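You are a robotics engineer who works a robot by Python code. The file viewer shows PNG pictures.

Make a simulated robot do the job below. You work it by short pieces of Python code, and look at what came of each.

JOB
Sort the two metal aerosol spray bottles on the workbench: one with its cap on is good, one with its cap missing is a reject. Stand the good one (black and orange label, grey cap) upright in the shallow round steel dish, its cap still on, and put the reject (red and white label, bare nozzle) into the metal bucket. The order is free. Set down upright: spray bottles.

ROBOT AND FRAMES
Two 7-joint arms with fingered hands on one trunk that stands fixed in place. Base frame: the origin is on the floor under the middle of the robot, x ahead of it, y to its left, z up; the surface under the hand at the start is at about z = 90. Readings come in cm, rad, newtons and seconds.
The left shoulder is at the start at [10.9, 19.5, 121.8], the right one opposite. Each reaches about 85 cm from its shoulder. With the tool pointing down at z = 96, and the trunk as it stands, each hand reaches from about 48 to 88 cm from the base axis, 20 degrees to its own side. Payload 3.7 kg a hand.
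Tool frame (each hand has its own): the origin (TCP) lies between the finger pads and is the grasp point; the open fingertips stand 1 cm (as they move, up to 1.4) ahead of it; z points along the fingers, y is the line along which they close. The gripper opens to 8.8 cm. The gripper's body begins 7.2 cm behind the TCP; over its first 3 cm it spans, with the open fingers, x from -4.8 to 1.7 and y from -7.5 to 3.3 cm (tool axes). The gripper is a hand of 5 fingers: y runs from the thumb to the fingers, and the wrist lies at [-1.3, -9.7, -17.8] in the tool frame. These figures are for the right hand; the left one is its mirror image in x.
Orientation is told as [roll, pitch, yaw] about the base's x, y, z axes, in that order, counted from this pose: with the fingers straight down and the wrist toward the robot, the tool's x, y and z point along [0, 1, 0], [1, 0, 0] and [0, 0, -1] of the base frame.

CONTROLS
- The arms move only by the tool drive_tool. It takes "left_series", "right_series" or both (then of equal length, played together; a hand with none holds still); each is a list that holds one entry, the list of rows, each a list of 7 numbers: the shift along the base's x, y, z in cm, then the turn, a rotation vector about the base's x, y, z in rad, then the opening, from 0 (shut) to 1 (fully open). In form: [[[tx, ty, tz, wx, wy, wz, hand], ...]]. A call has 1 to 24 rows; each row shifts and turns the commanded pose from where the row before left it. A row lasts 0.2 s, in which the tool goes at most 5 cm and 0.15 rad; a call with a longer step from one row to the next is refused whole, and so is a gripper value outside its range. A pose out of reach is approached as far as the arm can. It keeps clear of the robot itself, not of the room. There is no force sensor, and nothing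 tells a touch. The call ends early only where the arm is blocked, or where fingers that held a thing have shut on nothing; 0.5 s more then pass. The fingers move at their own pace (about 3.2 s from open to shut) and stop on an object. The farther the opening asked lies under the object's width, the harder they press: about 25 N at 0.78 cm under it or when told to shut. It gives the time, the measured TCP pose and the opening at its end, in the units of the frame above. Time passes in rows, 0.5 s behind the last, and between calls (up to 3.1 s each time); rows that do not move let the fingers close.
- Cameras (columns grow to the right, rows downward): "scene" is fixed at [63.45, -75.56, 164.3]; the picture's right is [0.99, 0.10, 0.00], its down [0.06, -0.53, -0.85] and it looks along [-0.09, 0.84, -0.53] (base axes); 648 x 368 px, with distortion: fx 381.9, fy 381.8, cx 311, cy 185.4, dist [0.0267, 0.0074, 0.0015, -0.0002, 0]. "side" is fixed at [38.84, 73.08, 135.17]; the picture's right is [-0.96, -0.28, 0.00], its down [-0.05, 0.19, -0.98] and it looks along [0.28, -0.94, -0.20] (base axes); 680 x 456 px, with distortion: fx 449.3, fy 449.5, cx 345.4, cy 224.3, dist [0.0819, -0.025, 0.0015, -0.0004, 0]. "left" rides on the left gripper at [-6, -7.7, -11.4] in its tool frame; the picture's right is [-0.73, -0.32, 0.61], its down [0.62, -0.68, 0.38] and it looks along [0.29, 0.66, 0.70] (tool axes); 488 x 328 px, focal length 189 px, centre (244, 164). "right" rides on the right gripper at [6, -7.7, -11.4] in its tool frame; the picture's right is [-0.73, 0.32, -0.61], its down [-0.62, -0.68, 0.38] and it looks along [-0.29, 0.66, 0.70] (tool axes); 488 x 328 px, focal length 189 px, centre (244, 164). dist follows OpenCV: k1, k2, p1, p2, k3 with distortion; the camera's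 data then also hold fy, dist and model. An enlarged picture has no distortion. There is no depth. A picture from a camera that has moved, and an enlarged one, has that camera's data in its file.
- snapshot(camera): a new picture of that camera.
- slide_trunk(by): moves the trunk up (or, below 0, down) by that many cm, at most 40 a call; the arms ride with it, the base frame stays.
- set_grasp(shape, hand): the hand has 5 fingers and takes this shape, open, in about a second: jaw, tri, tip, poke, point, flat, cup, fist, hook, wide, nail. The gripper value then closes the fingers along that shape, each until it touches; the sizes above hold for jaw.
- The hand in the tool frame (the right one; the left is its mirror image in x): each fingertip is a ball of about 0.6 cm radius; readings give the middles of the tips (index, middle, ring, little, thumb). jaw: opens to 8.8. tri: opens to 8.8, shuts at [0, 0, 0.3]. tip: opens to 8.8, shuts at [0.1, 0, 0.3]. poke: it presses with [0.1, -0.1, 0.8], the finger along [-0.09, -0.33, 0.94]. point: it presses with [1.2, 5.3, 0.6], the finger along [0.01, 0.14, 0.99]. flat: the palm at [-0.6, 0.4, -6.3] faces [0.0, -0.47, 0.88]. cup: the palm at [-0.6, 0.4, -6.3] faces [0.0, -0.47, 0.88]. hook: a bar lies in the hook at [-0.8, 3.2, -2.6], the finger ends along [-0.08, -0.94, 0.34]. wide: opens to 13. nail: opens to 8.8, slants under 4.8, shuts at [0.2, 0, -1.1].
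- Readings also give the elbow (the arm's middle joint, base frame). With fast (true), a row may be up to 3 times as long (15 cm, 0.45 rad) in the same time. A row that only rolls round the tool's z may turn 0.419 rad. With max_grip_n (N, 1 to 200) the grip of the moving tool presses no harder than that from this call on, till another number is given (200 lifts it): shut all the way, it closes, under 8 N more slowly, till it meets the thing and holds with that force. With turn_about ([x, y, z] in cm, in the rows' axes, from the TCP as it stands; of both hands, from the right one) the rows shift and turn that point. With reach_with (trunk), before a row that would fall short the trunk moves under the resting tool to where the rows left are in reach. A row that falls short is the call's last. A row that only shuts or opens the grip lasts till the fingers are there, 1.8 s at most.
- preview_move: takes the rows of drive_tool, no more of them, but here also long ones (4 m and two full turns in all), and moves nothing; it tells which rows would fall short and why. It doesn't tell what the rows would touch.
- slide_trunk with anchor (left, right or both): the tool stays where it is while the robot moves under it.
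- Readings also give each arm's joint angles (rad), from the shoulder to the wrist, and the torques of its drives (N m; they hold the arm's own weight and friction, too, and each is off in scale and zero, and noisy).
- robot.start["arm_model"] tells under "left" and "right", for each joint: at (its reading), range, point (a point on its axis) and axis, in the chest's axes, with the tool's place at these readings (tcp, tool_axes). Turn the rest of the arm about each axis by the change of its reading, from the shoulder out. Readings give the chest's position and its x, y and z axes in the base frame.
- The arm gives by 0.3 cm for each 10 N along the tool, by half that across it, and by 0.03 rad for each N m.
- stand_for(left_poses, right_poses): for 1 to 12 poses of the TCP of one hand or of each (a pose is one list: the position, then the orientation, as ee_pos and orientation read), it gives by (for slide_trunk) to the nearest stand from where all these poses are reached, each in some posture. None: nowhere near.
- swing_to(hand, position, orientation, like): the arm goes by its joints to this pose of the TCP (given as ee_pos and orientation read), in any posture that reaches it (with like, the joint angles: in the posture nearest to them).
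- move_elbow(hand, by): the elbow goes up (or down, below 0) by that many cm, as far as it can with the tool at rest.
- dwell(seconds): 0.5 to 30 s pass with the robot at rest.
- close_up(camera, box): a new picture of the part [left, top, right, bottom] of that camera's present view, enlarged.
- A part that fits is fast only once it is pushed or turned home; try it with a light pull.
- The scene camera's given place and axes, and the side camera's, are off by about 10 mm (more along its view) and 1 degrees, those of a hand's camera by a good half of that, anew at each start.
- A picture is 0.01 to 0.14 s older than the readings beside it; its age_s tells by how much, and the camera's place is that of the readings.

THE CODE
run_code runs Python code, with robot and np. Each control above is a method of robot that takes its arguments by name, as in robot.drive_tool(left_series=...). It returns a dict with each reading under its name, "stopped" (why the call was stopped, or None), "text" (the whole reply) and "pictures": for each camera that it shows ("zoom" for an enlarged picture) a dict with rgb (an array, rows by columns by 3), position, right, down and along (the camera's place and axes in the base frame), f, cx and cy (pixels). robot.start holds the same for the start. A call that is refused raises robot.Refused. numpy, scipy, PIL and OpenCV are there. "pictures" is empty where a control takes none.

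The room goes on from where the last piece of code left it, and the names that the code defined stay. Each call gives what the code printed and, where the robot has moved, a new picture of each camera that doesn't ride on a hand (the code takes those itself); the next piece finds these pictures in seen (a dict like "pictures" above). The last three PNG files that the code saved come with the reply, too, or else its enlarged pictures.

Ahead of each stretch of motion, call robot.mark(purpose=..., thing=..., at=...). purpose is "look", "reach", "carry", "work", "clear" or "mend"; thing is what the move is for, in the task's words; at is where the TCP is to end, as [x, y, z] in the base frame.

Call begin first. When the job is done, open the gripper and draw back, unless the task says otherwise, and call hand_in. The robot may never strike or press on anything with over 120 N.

Request:
begin()

```text
The code runs in /workdir/runs/start0.
time_s: 0.0
left_ee_pos: [59.94, 12.95, 140.91]
left_orientation: [0.0, 0.0, 0.002]
left_finger_gap: 8.77
left_shape: jaw
left_fingertips: [[-0.49, 4.87, 0.18], [0.91, 5.12, 0.27], [2.36, 4.97, -0.03], [3.63, 4.81, -1.58], [0.0, -4.99, 0.15]]
left_joint angles: [2.162, 0.422, -0.925, 1.311, 1.175, -2.011, 0.724]
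left_joint torques: [14.3, -0.87, 4.76, -1.49, -0.36, 0.15, -0.05]
left_elbow: [39.03, 30.91, 135.46]
right_ee_pos: [49.73, -23.96, 138.45]
right_orientation: [0.0, 0.0, -0.001]
right_finger_gap: 8.78
right_shape: jaw
right_fingertips: [[0.48, 4.84, 0.2], [-0.91, 4.94, 0.37], [-2.3, 5.05, -0.06], [-3.63, 4.8, -1.54], [0.02, -4.98, 0.12]]
right_joint angles: [2.218, 0.885, -0.993, 1.756, -1.621, 2.011, -2.318]
right_joint torques: [10.65, -2.8, 5.95, -1.89, -0.27, -0.17, 0.13]
right_elbow: [31.07, -43.81, 133.1]
trunk travel left (down, up): [-23.7, 17.8]
chest position: [8.85, 0.13, 122.15]
chest axes: [[0.9802, 0.0, -0.1981], [0.0, 1.0, 0.0], [0.1981, 0.0, 0.9802]]
at 0 s; pictures: scene, side
```

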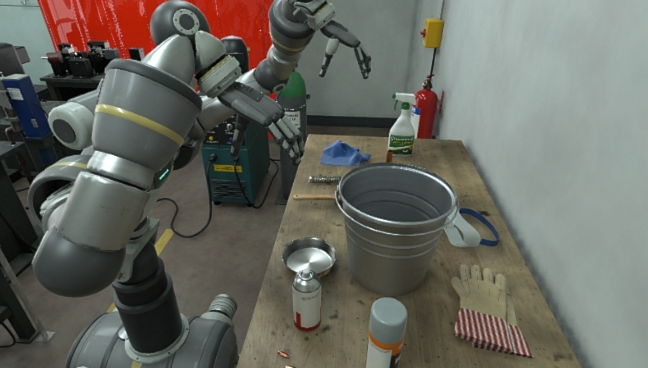

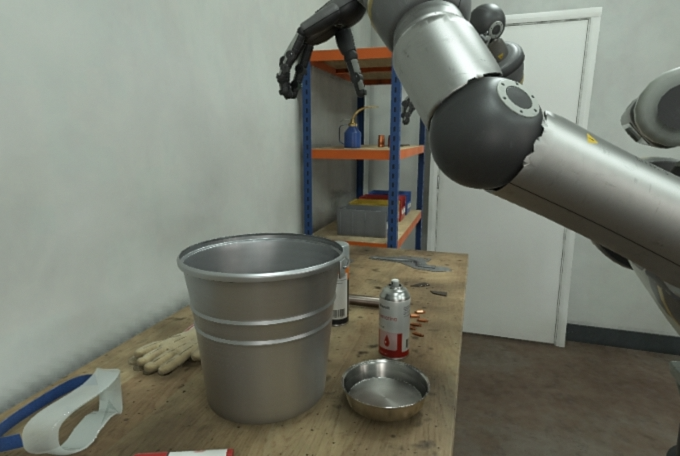

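```python
from PIL import Image
import json
print(robot.start.keys())
print(robot.start["arm_model"])
def sv(p,name,s=1):
    im=Image.fromarray(np.asarray(p['rgb']).astype(np.uint8))
    if s!=1: im=im.resize((int(im.width*s),int(im.height*s)),Image.BICUBIC)
    im.save(name)
P0={}
for c in ['scene','side','left','right']:
    r=robot.snapshot(camera=c); P0[c]=r['pictures'][c]
    print(c,{k:v for k,v in P0[c].items() if k!='rgb'})
sv(P0['scene'],'scene.png',2);sv(P0['left'],'l.png',2);sv(P0['right'],'r.png',2)
```

```text
dict_keys(['stopped', 'text', 'time_s', 'left_ee_pos', 'left_orientation', 'left_finger_gap', 'left_shape', 'left_fingertips', 'left_joint angles', 'left_joint torques', 'left_elbow', 'right_ee_pos', 'right_orientation', 'right_finger_gap', 'right_shape', 'right_fingertips', 'right_joint angles', 'right_joint torques', 'right_elbow', 'trunk travel left (down, up)', 'chest position', 'chest axes', 'pictures', 'arm_model'])
{'left': {'at': [2.16211, 0.4215, -0.92502, 1.31092, 1.17426, -2.0101, 0.72466], 'range': [[-1.15192, 2.96706], [-0.40143, 2.56563], [-2.56563, 2.56563], [0.03491, 2.51327], [-2.86234, 2.86234], [-2.00713, 2.00713], [-3.00197, 3.00197]], 'point': [[2.0, 12.5, 0.0], [2.0, 19.5, 0.0], [9.56, 23.58, 5.08], [27.02, 30.93, 18.97], [30.57, 26.79, 27.68], [33.34, 14.27, 44.18], [37.45, 14.27, 40.53]], 'axis': [[0.0, -1.0, 0.0], [-0.5574, 0.0, 0.8302], [-0.7576, -0.4091, -0.5086], [0.6496, -0.5492, -0.5258], [-0.1327, 0.5991, -0.7896], [-0.4396, -0.7496, -0.4948], [-0.7476, 0.0, 0.6642]], 'slides': [False, False, False, False, False, False, False], 'tcp': [46.35, 13.01, 28.66], 'tool_axes': [[-0.0009, 1.0, -0.001], [0.9803, 0.001, 0.1974], [0.1974, -0.0008, -0.9803]]}, 'right': {'at': [2.21901, 0.88488, -0.99274, 1.7558, -1.62159, 2.00992,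 -2.31832], 'range': [[-1.15192, 2.96706], [-0.40143, 2.56563], [-2.56563, 2.56563], [0.03491, 2.51327], [-2.86234, 2.86234], [-2.00713, 2.00713], [-3.00197, 3.00197]], 'point': [[2.0, -12.5, 0.0], [2.0, -19.5, 0.0], [7.04, -27.23, 3.82], [19.36, -43.66, 15.21], [21.85, -39.12, 24.09], [23.74, -25.26, 39.6], [27.85, -25.26, 35.95]], 'axis': [[0.0, -1.0, 0.0], [0.6038, 0.0, -0.7971], [0.5049, -0.7738, 0.3825], [-0.8427, -0.3461, 0.4124], [0.0907, 0.6638, 0.7424], [-0.4872, 0.6798, -0.5483], [0.7476, 0.0001, -0.6642]], 'slides': [False, False, False, False, False, False, False], 'tcp': [36.75, -24.0, 24.08], 'tool_axes': [[-0.0001, 1.0, 0.0], [0.9803, 0.0001, 0.1973], [0.1973, 0.0, -0.9803]]}}
scene {'position': array([ 63.45, -75.56, 164.3 ]), 'right': array([0.9946, 0.1038, 0.    ]), 'down': array([ 0.0553, -0.5302, -0.8461]), 'along': array([-0.0879,  0.8415, -0.533 ]), 'f': 381.9, 'cx': 311.0, 'cy': 185.4, 'fy': 381.8, 'dist': array([ 0.0267,  0.0074,  0.0015, -0.0002,  0.    ]), 'model': 'radial', 'age_s': 0.021}
side {'position': array([ 38.84,  73.08, 135.17]), 'right': array([-0.9596, -0.2812,  0.    ]), 'down': array([-0.0549,  0.1873, -0.9808]), 'along': array([ 0.2758, -0.9412, -0.1951]), 'f': 449.3, 'cx': 345.4, 'cy': 224.3, 'fy': 449.5, 'dist': array([ 0.0819, -0.025 ,  0.0015, -0.0004,  0.    ]), 'model': 'radial', 'age_s': 0.043}
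left {'position': array([ 52.43,   7.05, 152.38]), 'right': array([-0.3241, -0.7273, -0.6051]), 'down': array([-0.6824,  0.6226, -0.3829]), 'along': array([ 0.6552,  0.2887, -0.6981]), 'f': 189.2, 'cx': 244.0, 'cy': 164.0, 'age_s': 0.043}
right {'position': array([ 42.01, -18.01, 149.77]), 'right': array([ 0.3225, -0.7263,  0.607 ]), 'down': array([-0.6824, -0.6228, -0.3825]), 'along': array([ 0.6559, -0.2908, -0.6965]), 'f': 189.2, 'cx': 244.0, 'cy': 164.0, 'age_s': 0.052}
at 0 s; pictures: scene.png, l.png, r.png
```

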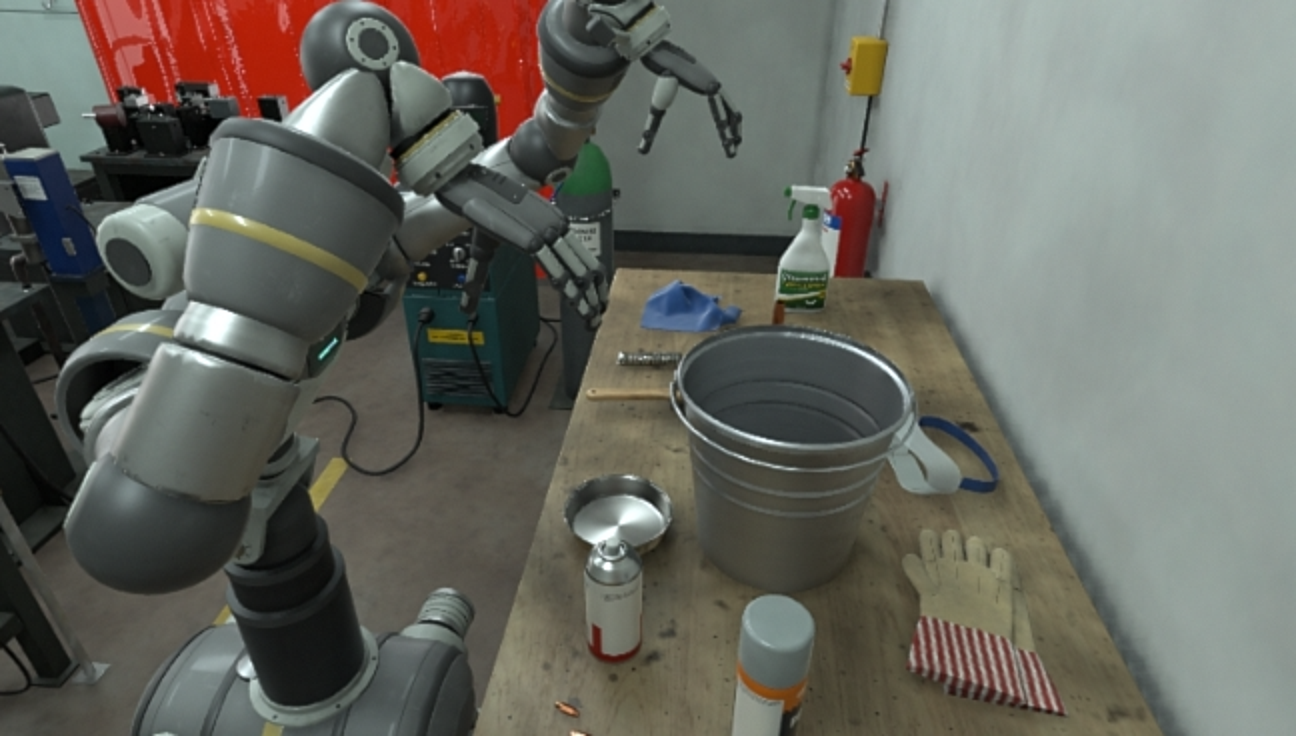

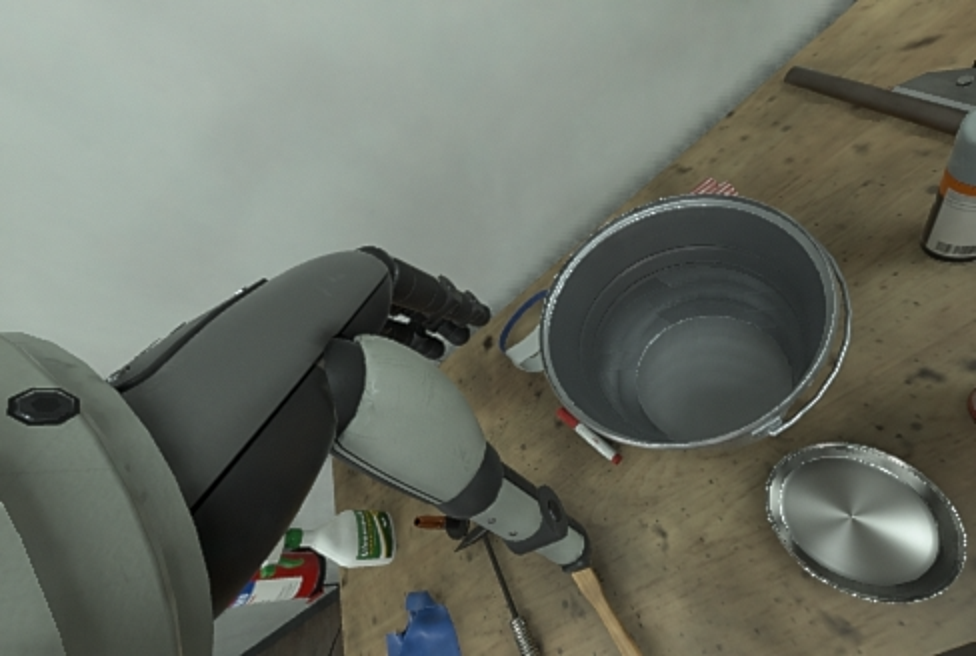

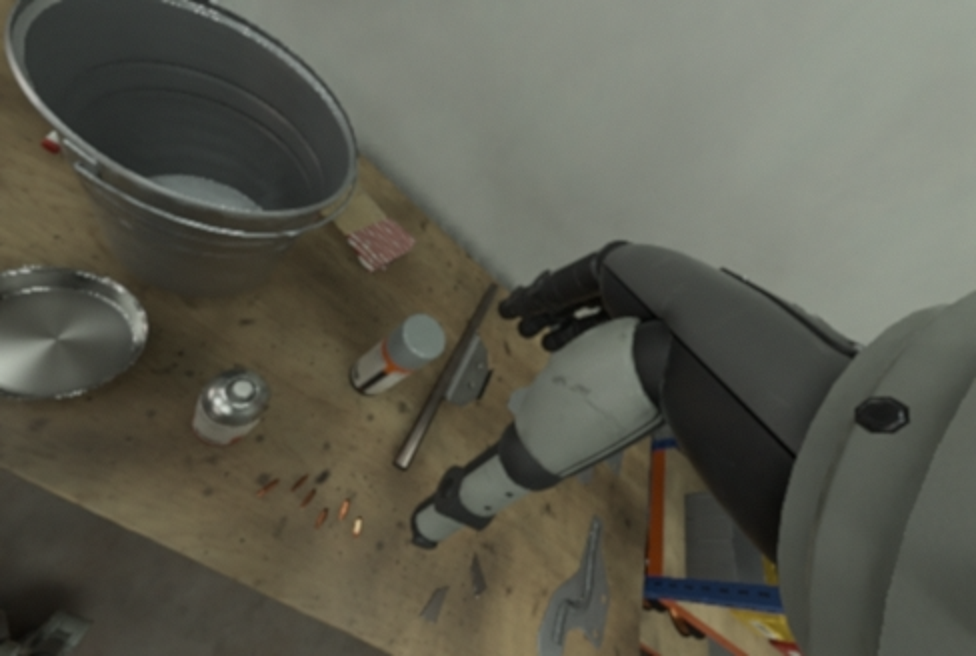

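```python
Z={}
def zoom(c,box,name):
    r=robot.close_up(camera=c,box=box); p=r['pictures']['zoom']; Z[name]=p
    print(name,p['rgb'].shape,{k:v for k,v in p.items() if k!='rgb'})
    sv(p,name+'.png'); return p
zoom('scene',[265,220,445,368],'a')
zoom('side',[310,225,470,440],'b')
zoom('right',[70,130,250,250],'c')
```

```text
a (372, 648, 3) {'position': array([ 63.45, -75.56, 164.3 ]), 'right': array([0.9946, 0.1038, 0.    ]), 'down': array([ 0.0553, -0.5302, -0.8461]), 'along': array([-0.0879,  0.8415, -0.533 ]), 'f': 969.0, 'cx': 212.9, 'cy': -87.4, 'age_s': 0.021}
b (455, 680, 3) {'position': array([ 38.84,  73.08, 135.17]), 'right': array([-0.9596, -0.2812,  0.    ]), 'down': array([-0.0549,  0.1873, -0.9808]), 'along': array([ 0.2758, -0.9412, -0.1951]), 'f': 970.5, 'cx': 244.3, 'cy': -1.5, 'age_s': 0.043}
c (328, 488, 3) {'position': array([ 42.01, -18.01, 149.77]), 'right': array([ 0.3225, -0.7263,  0.607 ]), 'down': array([-0.6824, -0.6228, -0.3825]), 'along': array([ 0.6559, -0.2908, -0.6965]), 'f': 513.0, 'cx': 471.7, 'cy': 93.5, 'age_s': 0.052}
at 0 s; pictures: a.png, b.png, c.png
```

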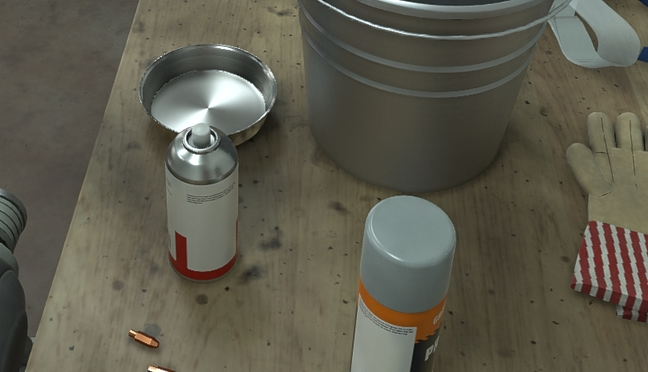

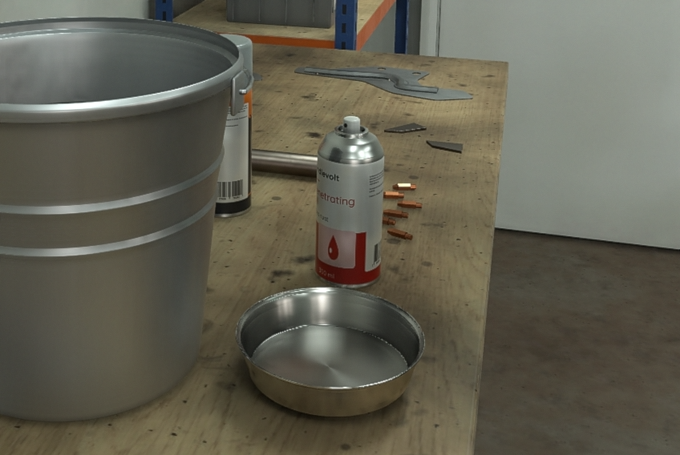

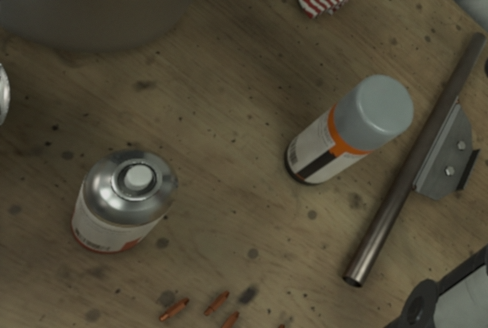

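```python
import cv2
def ray(p,u,v):
    fy=p.get('fy',p['f'])
    if 'dist' in p:
        K=np.array([[p['f'],0,p['cx']],[0,fy,p['cy']],[0,0,1]])
        x,y=cv2.undistortPoints(np.array([[[u,v]]],float),K,np.array(p['dist'],float))[0,0]
    else: x=(u-p['cx'])/p['f'];y=(v-p['cy'])/fy
    d=np.array(p['along'])+x*np.array(p['right'])+y*np.array(p['down'])
    return np.array(p['position'],float),d/np.linalg.norm(d)
def tri(*obs):
    A=np.zeros((3,3));b=np.zeros(3);R=[]
    for p,u,v in obs:
        o,d=ray(p,u,v);M=np.eye(3)-np.outer(d,d);A+=M;b+=M@o;R.append((M,o))
    X=np.linalg.solve(A,b)
    return X.round(2),[round(float(np.linalg.norm(M@(X-o))),2) for M,o in R]
def onz(p,u,v,z):
    o,d=ray(p,u,v);return (o+d*(z-o[2])/d[2]).round(2)
def proj(p,X):
    X=np.atleast_2d(X)-np.array(p['position'])
    c=np.stack([X@p['right'],X@p['down'],X@p['along']],1)
    fy=p.get('fy',p['f'])
    K=np.array([[p['f'],0,p['cx']],[0,fy,p['cy']],[0,0,1]],float)
    uv,_=cv2.projectPoints(c.astype(float),np.zeros(3),np.zeros(3),K,np.array(p.get('dist',np.zeros(5)),float))
    return uv[:,0]
print('nozzle',tri((Z['a'],200,128),(Z['b'],352,119),(Z['c'],138,177)))
print('nozzle ab',tri((Z['a'],200,128),(Z['b'],352,119)))
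print('nozzle ac',tri((Z['a'],200,128),(Z['c'],138,177)))
print('cap',tri((Z['a'],410,226),(Z['c'],385,103)))
print('dish',tri((Z['a'],209,108),(Z['b'],329,364),(P0['left'],426.3,259.5),(P0['right'],28.3,170.5)))
print('dish',tri((P0['left'],426.3,259.5),(P0['right'],28.3,170.5)))
print('dish',tri((Z['a'],209,108),(Z['b'],329,364)))
zoom('scene',[320,145,480,305],'d')
zoom('side',[165,220,365,430],'e')
zoom('left',[260,80,488,310],'f')
```

```text
nozzle (array([ 55.05, -15.51, 105.08]), [1.18, 1.11, 0.61])
nozzle ab (array([ 55.2 , -16.58, 105.22]), [0.99, 0.99])
nozzle ac (array([ 55.73, -14.68, 103.35]), [0.25, 0.25])
cap (array([ 72.64, -27.31, 107.93]), [0.06, 0.06])
dish (array([53.2 ,  2.9 , 90.28]), [1.88, 1.01, 0.83, 0.92])
dish (array([52.56,  3.02, 92.86]), [0.21, 0.21])
dish (array([53.74,  1.64, 90.07]), [1.21, 1.21])
d (372, 648, 3) {'position': array([ 63.45, -75.56, 164.3 ]), 'right': array([0.9946, 0.1038, 0.    ]), 'down': array([ 0.0553, -0.5302, -0.8461]), 'along': array([-0.0879,  0.8415, -0.533 ]), 'f': 890.8, 'cx': 117.3, 'cy': 94.1, 'age_s': 0.021}
e (455, 680, 3) {'position': array([ 38.84,  73.08, 135.17]), 'right': array([-0.9596, -0.2812,  0.    ]), 'down': array([-0.0549,  0.1873, -0.9808]), 'along': array([ 0.2758, -0.9412, -0.1951]), 'f': 991.7, 'cx': 514.9, 'cy': 9.4, 'age_s': 0.043}
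f (328, 488, 3) {'position': array([ 52.43,   7.05, 152.38]), 'right': array([-0.3241, -0.7273, -0.6051]), 'down': array([-0.6824,  0.6226, -0.3829]), 'along': array([ 0.6552,  0.2887, -0.6981]), 'f': 269.9, 'cx': 140.0, 'cy': 119.8, 'age_s': 0.043}
at 0 s; pictures: d.png, e.png, f.png
```

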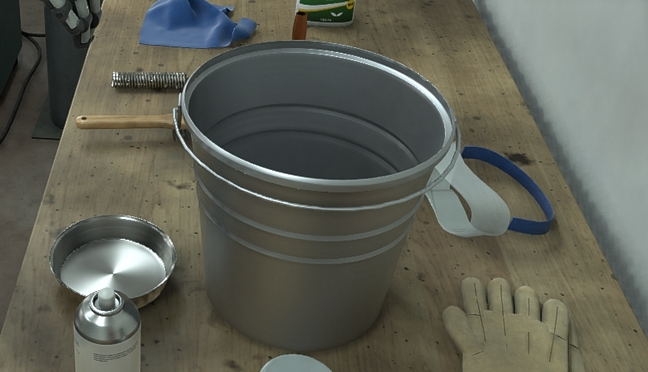

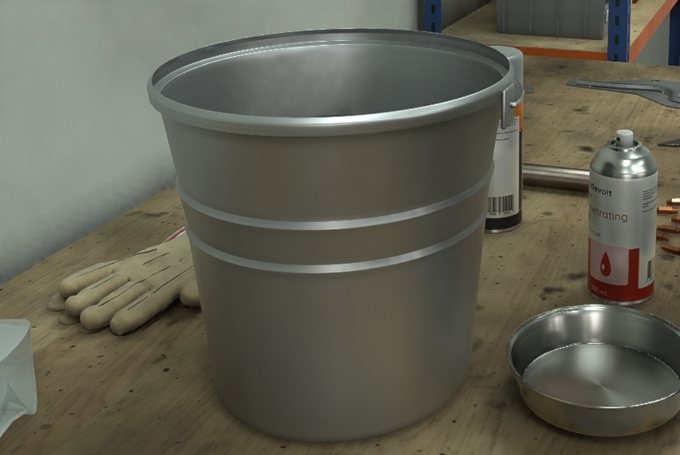

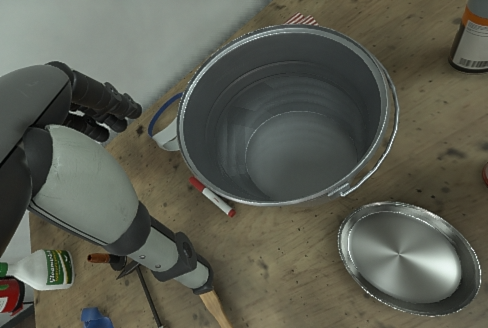

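```python
from scipy.spatial.transform import Rotation as Rot
R0=np.array([[0,1,0],[1,0,0],[0,0,-1]],float).T
def Rtool(o): return Rot.from_euler('xyz',o).as_matrix()@R0
def orient(R): return Rot.from_matrix(R@R0.T).as_euler('xyz')
def tips(r,h): return np.array(r[h+'_ee_pos'])+np.array(r[h+'_fingertips'])@Rtool(r[h+'_orientation']).T
from PIL import ImageDraw
def overlay(p,pts,name,s=2,lines=[]):
    im=Image.fromarray(np.asarray(p['rgb']).astype(np.uint8)); im=im.resize((im.width*s,im.height*s),Image.BICUBIC)
    d=ImageDraw.Draw(im)
    if len(pts):
      for u,v in proj(p,np.array(pts,float)):
        u=(u+.5)*s-.5;v=(v+.5)*s-.5
        d.ellipse([u-3,v-3,u+3,v+3],outline=(0,255,0))
    for L in lines:
        uv=(proj(p,np.array(L,float))+.5)*s-.5
        d.line([tuple(q) for q in uv],fill=(0,255,255))
    im.save(name)
S=robot.start
T=np.vstack([tips(S,'left'),tips(S,'right')]);print(T.round(2))
zoom('scene',[300,20,400,95],'g');overlay(Z['g'],T,'g.png')
zoom('scene',[215,100,320,175],'h');overlay(Z['h'],T,'h.png')
zoom('side',[265,40,425,135],'i');overlay(Z['i'],T,'i.png')
for k in 'ghi': print(k,proj(Z[k],T).round(1).tolist())
```

```text
[[ 64.81  12.47 140.73]
 [ 65.06  13.87 140.64]
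 [ 64.91  15.32 140.94]
 [ 64.74  16.59 142.49]
 [ 54.95  12.94 140.76]
 [ 54.57 -23.48 138.25]
 [ 54.67 -24.87 138.08]
 [ 54.78 -26.27 138.51]
 [ 54.53 -27.59 139.99]
 [ 44.75 -23.94 138.33]]
g (372, 648, 3) {'position': array([ 63.45, -75.56, 164.3 ]), 'right': array([0.9946, 0.1038, 0.    ]), 'down': array([ 0.0553, -0.5302, -0.8461]), 'along': array([-0.0879,  0.8415, -0.533 ]), 'f': 1903.9, 'cx': 129.9, 'cy': 822.2, 'age_s': 0.021}
h (372, 648, 3) {'position': array([ 63.45, -75.56, 164.3 ]), 'right': array([0.9946, 0.1038, 0.    ]), 'down': array([ 0.0553, -0.5302, -0.8461]), 'along': array([-0.0879,  0.8415, -0.533 ]), 'f': 1895.6, 'cx': 539.5, 'cy': 423.7, 'age_s': 0.021}
i (455, 680, 3) {'position': array([ 38.84,  73.08, 135.17]), 'right': array([-0.9596, -0.2812,  0.    ]), 'down': array([-0.0549,  0.1873, -0.9808]), 'along': array([ 0.2758, -0.9412, -0.1951]), 'f': 1919.1, 'cx': 341.6, 'cy': 806.6, 'age_s': 0.043}
g [[360.8, 235.6], [366.1, 229.5], [363.2, 214.6], [361.9, 173.7], [145.8, 226.2], [18.4, 624.9], [14.7, 650.6], [10.6, 659.2], [-7.2, 633.7], [-297.9, 614.4]]
h [[769.4, -160.3], [774.7, -166.4], [771.8, -181.3], [770.5, -222.0], [555.3, -169.7], [428.5, 227.3], [424.8, 252.8], [420.7, 261.4], [403.0, 236.0], [113.6, 216.8]]
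i [[102.1, 252.3], [77.8, 251.7], [63.1, 237.8], [49.2, 181.4], [388.1, 242.3], [586.2, 361.0], [588.6, 365.4], [591.1, 357.5], [600.8, 328.6], [790.8, 357.7]]
at 0 s; pictures: g.png, h.png, i.png
```

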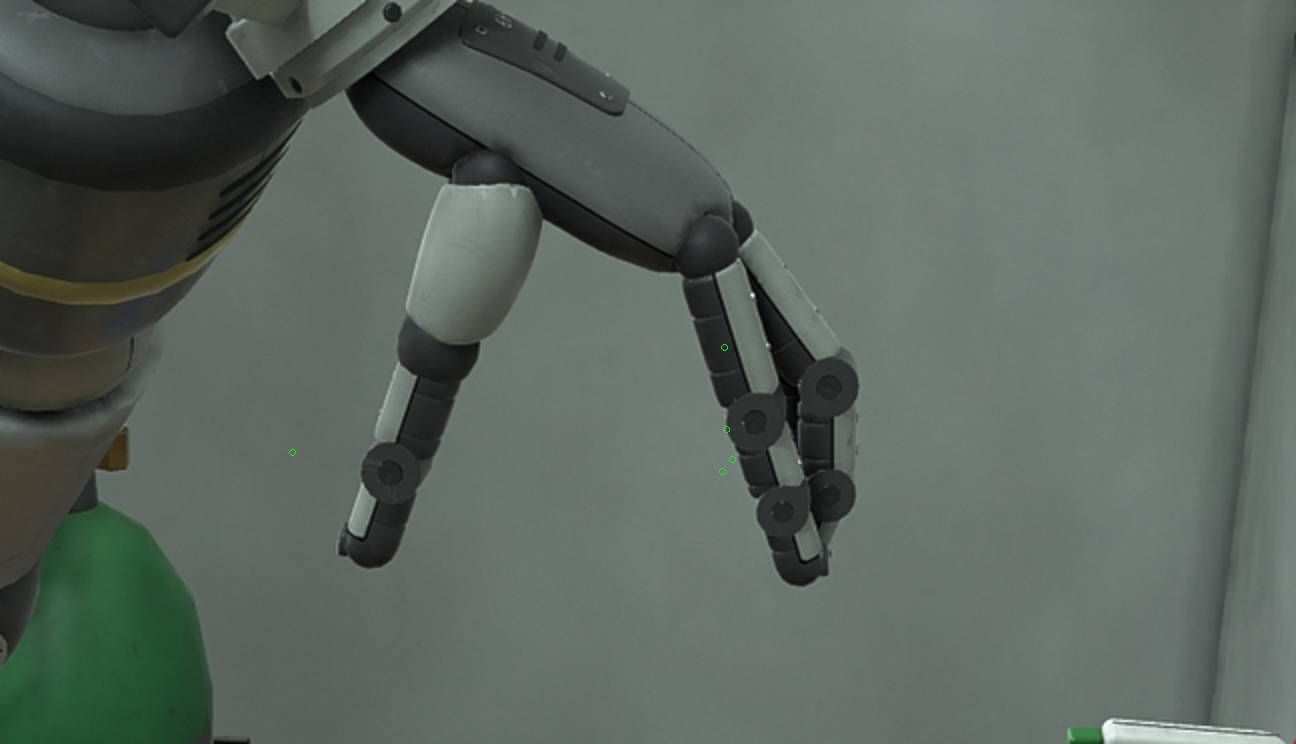

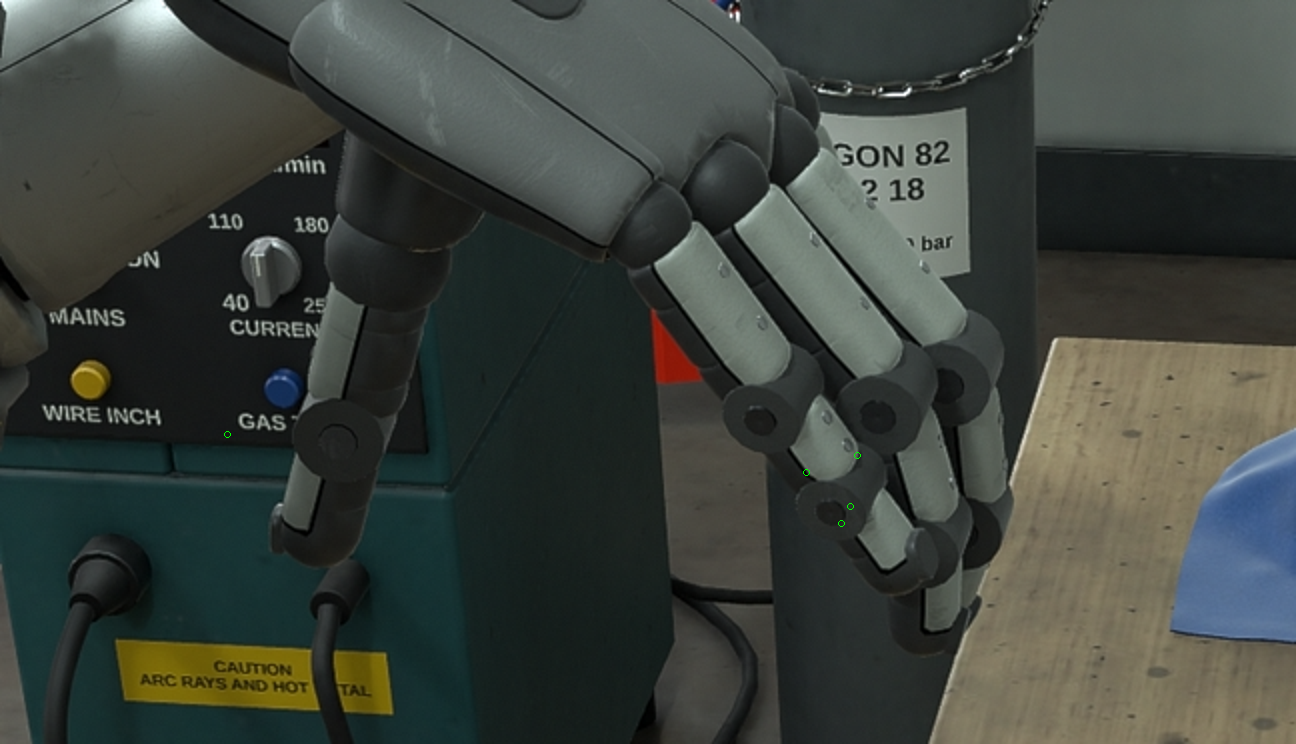

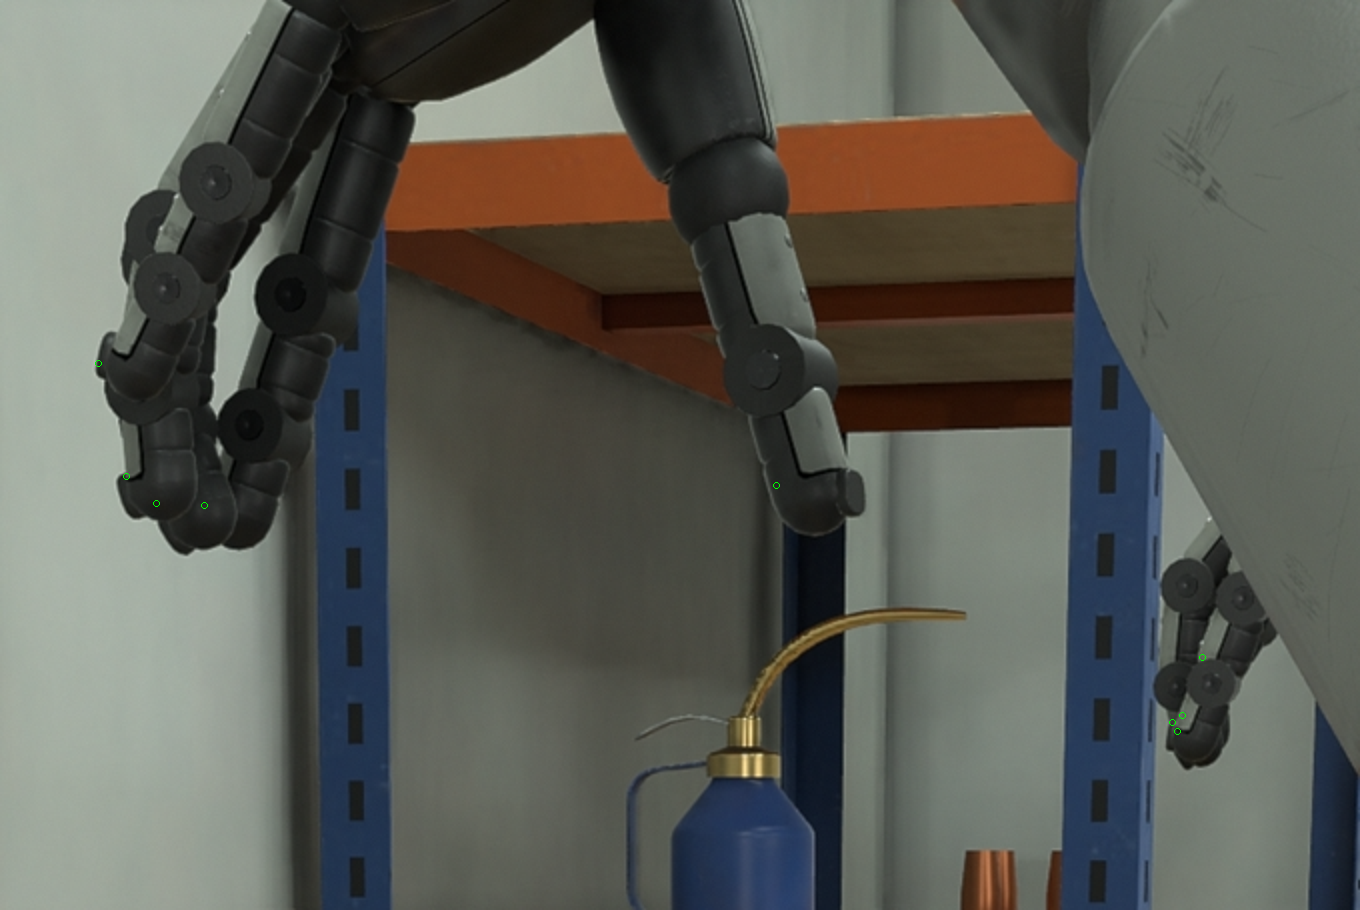

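```python
zoom('scene',[265,270,365,368],'j');overlay(Z['j'],[],'j.png')
zoom('side',[340,250,470,370],'k');overlay(Z['k'],[],'k.png')
zoom('right',[80,130,320,328],'l');overlay(Z['l'],T[5:],'l.png',3)
```

```text
j (372, 648, 3) {'position': array([ 63.45, -75.56, 164.3 ]), 'right': array([0.9946, 0.1038, 0.    ]), 'down': array([ 0.0553, -0.5302, -0.8461]), 'along': array([-0.0879,  0.8415, -0.533 ]), 'f': 1469.9, 'cx': 308.6, 'cy': -324.9, 'age_s': 0.021}
k (455, 680, 3) {'position': array([ 38.84,  73.08, 135.17]), 'right': array([-0.9596, -0.2812,  0.    ]), 'down': array([-0.0549,  0.1873, -0.9808]), 'along': array([ 0.2758, -0.9412, -0.1951]), 'f': 1722.5, 'cx': 112.8, 'cy': -97.7, 'age_s': 0.043}
l (328, 488, 3) {'position': array([ 42.01, -18.01, 149.77]), 'right': array([ 0.3225, -0.7263,  0.607 ]), 'down': array([-0.6824, -0.6228, -0.3825]), 'along': array([ 0.6559, -0.2908, -0.6965]), 'f': 313.5, 'cx': 316.9, 'cy': 56.3, 'age_s': 0.052}
at 0 s; pictures: j.png, k.png, l.png
```

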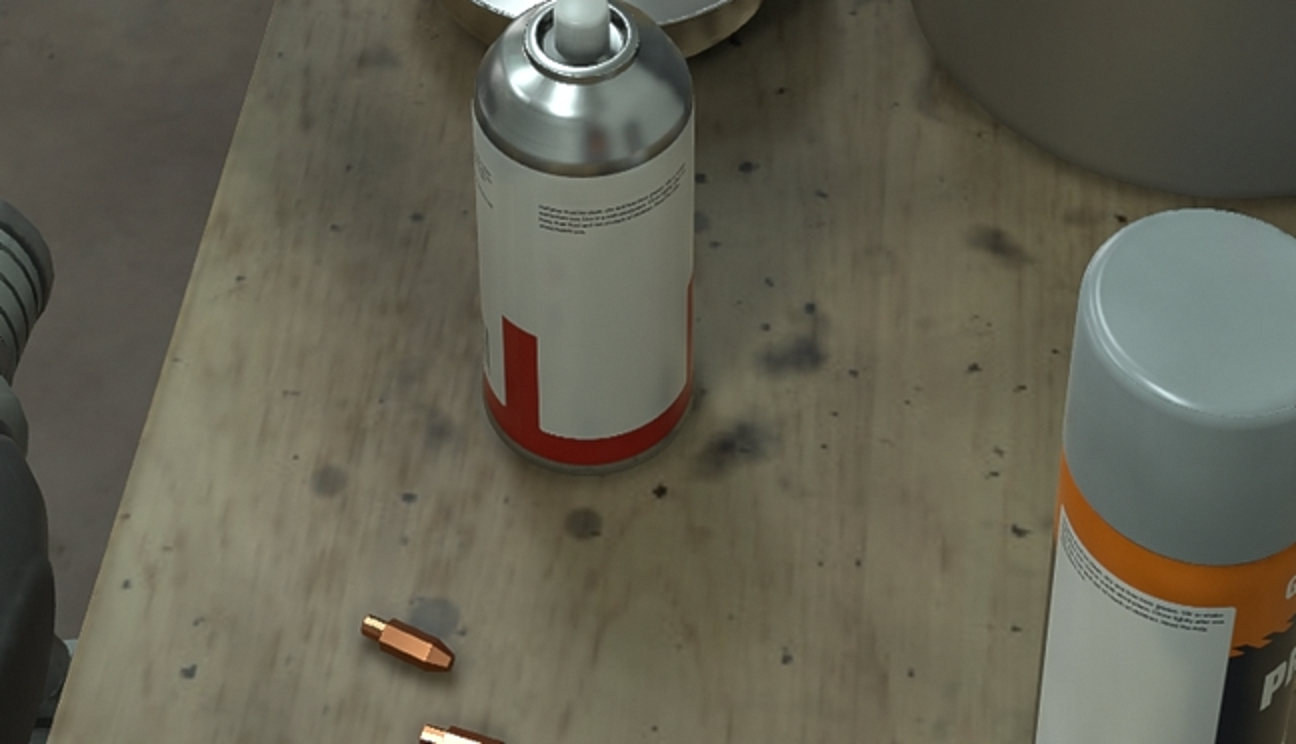

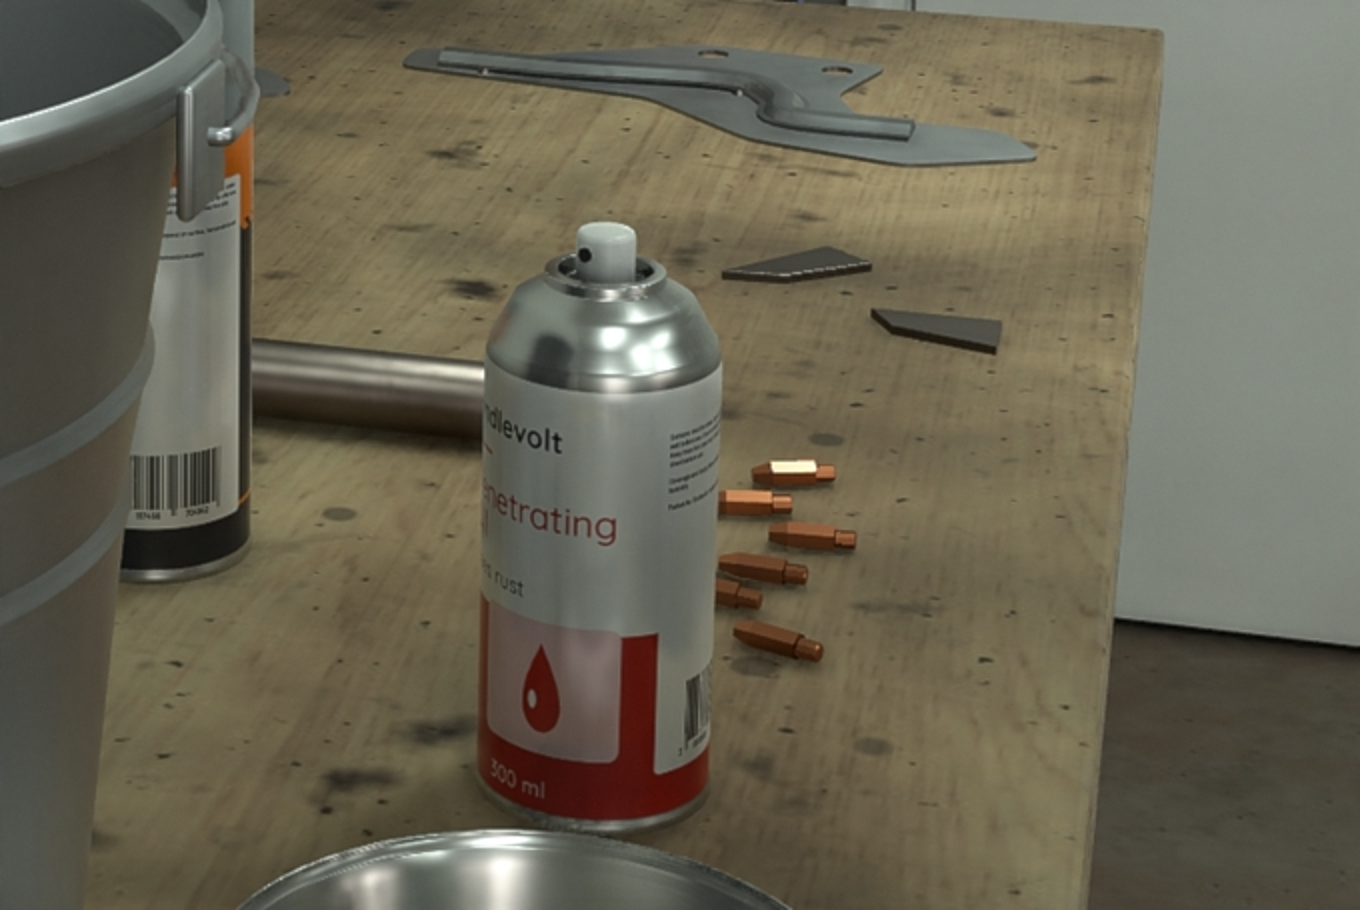

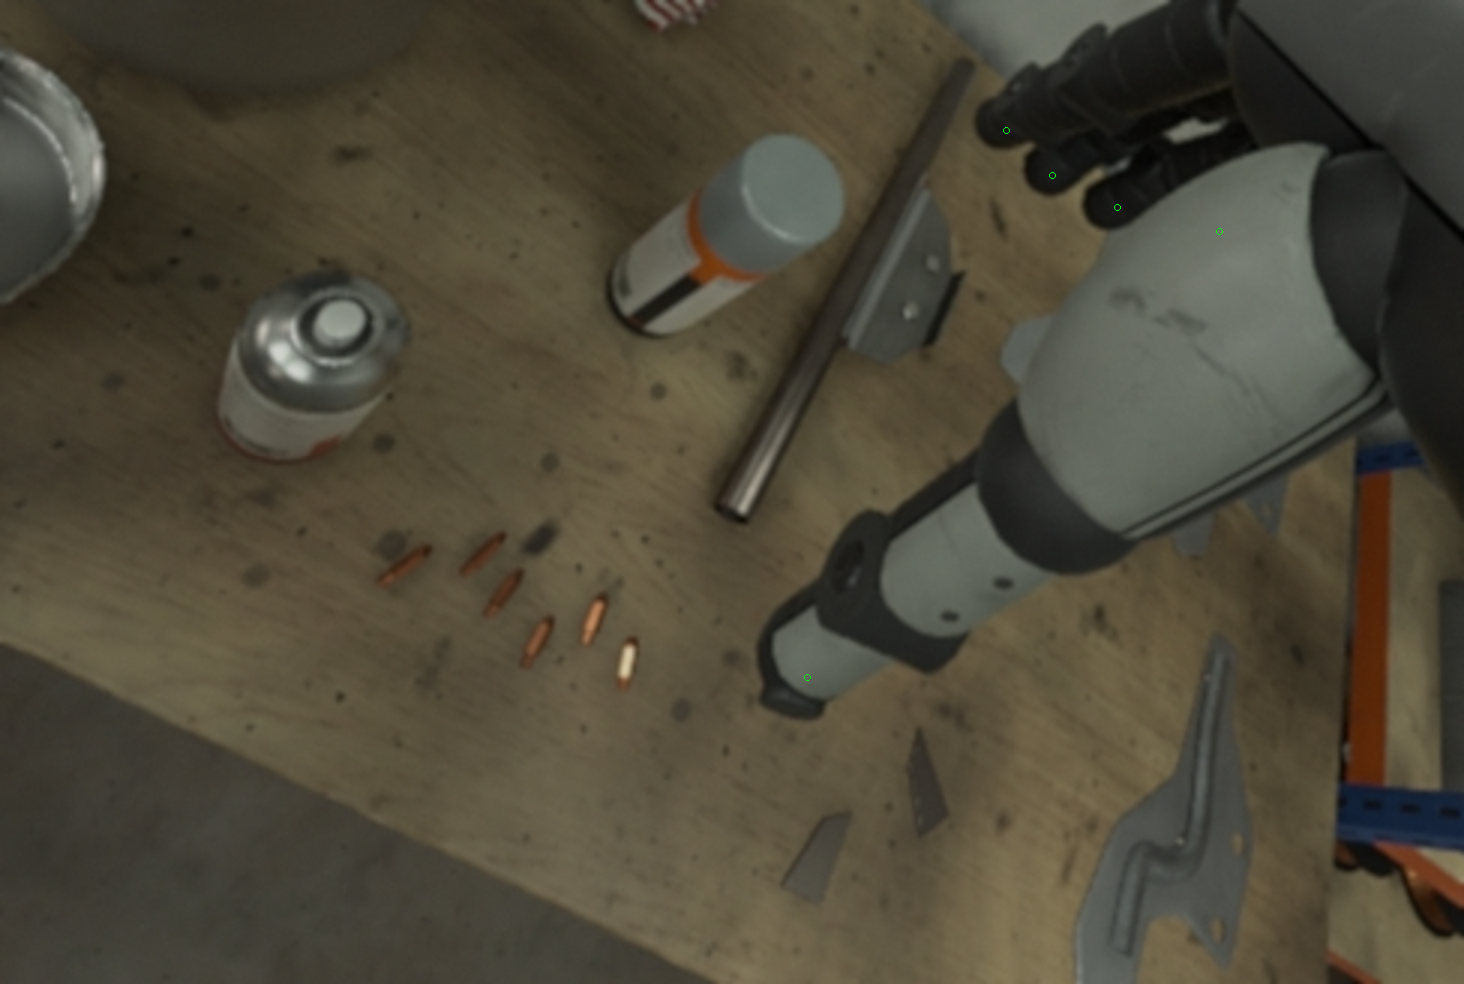

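```python
from scipy.optimize import least_squares
camof=dict(a='scene',d='scene',g='scene',h='scene',j='scene',b='side',e='side',i='side',k='side',c='right',l='right',f='left',L='left',R='right',S='scene',D='side')
Z['L']=P0['left'];Z['R']=P0['right'];Z['S']=P0['scene'];Z['D']=P0['side']
def o(k,u,v,s=1,sig=1): return (k,(u+.5)/s-.5,(v+.5)/s-.5,sig)
known=[(T[4],o('g',371,542,2,2)),(T[0],o('g',799,561,2,2)),(T[9],o('h',320,527,2,3)),(T[8],o('h',896,555,2,3)),(T[7],o('h',928,617,2,3)),
(T[4],o('i',812,497,2,3)),(T[0],o('i',244,512,2,3)),(T[1],o('i',197,512,2,3)),(T[2],o('i',160,484,2,3)),(T[3],o('i',141,364,2,3)),(T[5],o('i',1197,741,2,2)),
(T[5],o('l',1003,122,3,1.5)),(T[6],o('l',1051,168,3,1.5)),(T[7],o('l',1112,201,3,1.5)),(T[9],o('l',803,660,3,4))]
pts={ # name:(height above table or None, obs)
'A':(0,[o('j',329,481,2),o('k',873,746,2),o('l',256,576,3,.6)]),
'B':(0,[o('j',434,617,2),o('k',757,666,2),o('l',391,543,3,.6)]),
'C':(0,[o('j',583,523,2),o('l',384,442,3,.6)]),
'D':(0,[o('j',795,355,2,2),o('k',355,779,2,2),o('L',926,375,2,1)]),
'F':(0,[o('j',997,241,2,2),o('l',349,153,3,.8),o('L',917,301,2,1)]),
'G':(0,[o('k',339,514,2),o('l',658,391,3,.6)]),
'H':(0,[o('k',826,439,2),o('l',681,710,3,.6)]),
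'sh1':(.2,[o('k',723,273,2),o('l',919,728,3,.8)]),
'sh2':(.2,[o('k',996,349,2),o('l',782,886,3,.8)]),
'cu':(.4,[o('j',410,644,2),o('k',778,640,2),o('l',404,566,3,.6)]),
'h1':(.1,[o('k',713,53,2),o('l',1237,843,3,.6)]),
'h2':(.1,[o('k',836,69,2),o('l',1218,930,3,.6)]),
'noz':(None,[o('a',200,128),o('k',606,229,2),o('l',341,319,3,.6)]),
'cap':(None,[o('a',410,226,1,1.5),o('l',793,188,3,.8)]),
'dish':(None,[o('a',209,108),o('b',329,364,1,1.5),o('L',853,519,2,.5),o('R',57,341,2,.6)]),
'brush':(None,[o('d',112,79,1,3),o('S',618,358,2,2)]),
}
del pts['brush']
cams=['scene','side','left','right']
def corr(p,c):
    q=dict(p);R=Rot.from_rotvec(c[3:]).as_matrix()
    q['position']=np.array(p['position'])+c[:3]
    for a in ['right','down','along']: q[a]=R@np.array(p[a])
    return q
names=list(pts)
x0=np.concatenate([np.zeros(24),[90]]+[tri(*[(Z[k],u,v) for k,u,v,s in pts[n][1]])[0] for n in names])
def res(x,verbose=False):
    C={c:x[6*i:6*i+6] for i,c in enumerate(cams)};r=[]
    Q={k:corr(Z[k],C[camof[k]]) for k in camof}
    for c in cams:
        s=1 if c in('scene','side') else .55
        r+=list(C[c][:3]/(0.9*s))+list(C[c][3:]/(0.015*s))
    r.append((x[24]-90)/2)
    for X,(k,u,v,s) in known:
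        e=(proj(Q[k],X)[0]-[u,v]);r+=list(e/s)
        if verbose: print('tip',k,e.round(1))
    for i,n in enumerate(names):
        X=x[25+3*i:28+3*i]
        if pts[n][0] is not None: r.append((X[2]-x[24]-pts[n][0])/.07)
        es=[]
        for k,u,v,s in pts[n][1]:
            e=(proj(Q[k],X)[0]-[u,v]);r+=list(e/s);es.append(e.round(1).tolist())
        if verbose: print(n,X.round(2),es)
    return np.array(r)
sol=least_squares(res,x0,loss='soft_l1');x=sol.x;res(x,True)
CC={c:x[6*i:6*i+6] for i,c in enumerate(cams)};print({c:CC[c].round(3) for c in CC},x[24])
Q={k:corr(Z[k],CC[camof[k]]) for k in camof}; ZT=x[24]
cov=np.linalg.inv(sol.jac.T@sol.jac);print(np.sqrt(np.diag(cov))[24],np.sqrt(np.diag(cov))[-9:])
```

```text
tip g [-0.   0.2]
tip g [-0.6 -1. ]
tip h [ 1.1 -1.2]
tip h [-0.9  4.5]
tip h [ 0.4 -2. ]
tip i [2.5 0.2]
tip i [-1.6  0.4]
tip i [-2.2 -0.2]
tip i [ 2.1 -0.2]
tip i [-1.4  3.3]
tip i [-0.  -3.6]
tip l [0.4 0.7]
tip l [-0.7  0.4]
tip l [0.2 0. ]
tip l [ 0.3 -2.9]
A [ 47.03 -19.48  90.12] [[0.2, 0.1], [0.0, -0.1], [-0.1, 0.1]]
B [ 50.94 -23.66  90.13] [[-0.1, -0.1], [-0.8, -0.0], [-0.1, 0.6]]
C [ 54.82 -20.09  90.14] [[0.5, 0.1], [-0.2, 0.4]]
D [ 60.66 -13.2   90.12] [[1.1, -0.6], [-0.4, 0.1], [1.5, 0.4]]
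F [66.83 -8.12 90.16] [[0.1, 1.6], [0.1, 0.4], [-41.5, 30.6]]
G [ 65.73 -31.21  90.1 ] [[0.0, -0.5], [-0.2, -0.1]]
H [ 51.02 -42.6   90.12] [[0.1, -0.1], [-0.0, -0.1]]
sh1 [ 56.96 -58.67  90.32] [[0.2, -0.0], [0.1, -0.3]]
sh2 [ 45.92 -53.07  90.32] [[-0.1, -0.1], [-0.1, 0.1]]
cu [ 50.44 -24.84  90.5 ] [[-0.8, -0.2], [-0.1, 0.0], [0.4, -0.4]]
h1 [ 62.25 -91.72  90.24] [[-0.1, 0.6], [0.2, 0.1]]
h2 [ 56.08 -90.7   90.24] [[0.1, 0.4], [0.2, -0.1]]
noz [ 54.37 -15.16 106.12] [[1.0, 0.1], [0.6, -0.0], [-0.0, -0.1]]
cap [ 70.96 -27.09 109.77] [[-0.6, 0.4], [0.1, -0.5]]
dish [52.48  3.2  91.41] [[-1.2, -0.0], [0.4, 0.5], [0.0, -0.3], [0.1, -0.6]]
{'scene': array([-0.198, -0.218,  0.544,  0.015,  0.012,  0.015]), 'side': array([ 0.697, -0.069,  0.205, -0.002,  0.007, -0.001]), 'left': array([ 0.06 ,  0.081, -0.255,  0.003,  0.001, -0.001]), 'right': array([-0.263,  0.006,  0.201, -0.008,  0.005,  0.006])} 90.1243350020713
0.26884474210467374 [0.14875133 0.1862335  0.18776393 0.20343441 0.19841878 0.237065
 0.21743953 0.26344313 0.28952652]
at 0 s; pictures: none, as the robot has not moved
```

```python
pts['F']=(0,pts['F'][1][:2])
sol=least_squares(res,x,loss='soft_l1');x=sol.x
CC={c:x[6*i:6*i+6] for i,c in enumerate(cams)};Q={k:corr(Z[k],CC[camof[k]]) for k in camof}; ZT=x[24]
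print(ZT,x[-9:].round(2))
th=np.linspace(0,2*np.pi,361)
def circ(cx,cy,z,r): return np.stack([cx+r*np.cos(th),cy+r*np.sin(th),z+0*th],1)
def fitcirc(obs,x0):
    def f(p):
        r=[]
        for k,u,v in obs:
            uv=proj(Q[k],circ(*p));d=np.linalg.norm(uv-[u,v],axis=1);i=min(d.argmin(),359);t=uv[i+1]-uv[i];t/=np.linalg.norm(t)
            w=np.array([u,v])-uv[i];r.append(t[0]*w[1]-t[1]*w[0])
        return r
    s=least_squares(f,x0,loss='soft_l1');return s.x.round(2),np.round(s.fun,1)
bk=fitcirc([('d',181,100),('d',305,41),('d',457,128),('d',400,63),('d',220,58),('e',148,90),('e',514,75),('f',177,125),('f',290,24),('f',389,100),('f',270,207)],[73,3,114,14]);print(bk)
ds=fitcirc([('a',138,92),('a',277,90),('a',208,44),('b',236,335),('b',425,342),('b',330,287),('b',330,389),('f',338,240),('f',390,201),('f',482,275),('f',435,315)],[52.5,3.2,94,7.5]);print(ds)
noz=x[-9:-6];cap=x[-6:-3];dish=x[-3:]
L=[circ(*bk[0]),circ(*ds[0]),circ(noz[0],noz[1],ZT,3.3),circ(noz[0],noz[1],ZT+12.3,3.3),circ(cap[0],cap[1],ZT,3.3),circ(cap[0],cap[1],cap[2],3.2),circ(cap[0],cap[1],cap[2]-5.5,3.3),circ(bk[0][0],bk[0][1],ZT,10)]
overlay(Q['a'],[],'a.png',2,L);overlay(Q['e'],[],'e.png',2,L);overlay(Q['c'],[],'c.png',3,L)
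```

```text
90.06766165371724 [ 54.39 -15.13 106.09  71.   -27.07 109.74  52.48   3.2   91.38]
(array([ 73.88,   4.76, 115.56,  13.97]), array([-0.1,  1.1,  0.3,  0.9, -2.3, -0.1,  0.1, -3. , -0.4, -0. ,  0.5]))
(array([52.56,  3.17, 94.1 ,  7.5 ]), array([ 0.5, -0.3,  1.3, -0.2, -0. ,  0.4,  1. , -0.5,  0.6, -0.1, -2.5]))
at 0 s; pictures: a.png, e.png, c.png
```

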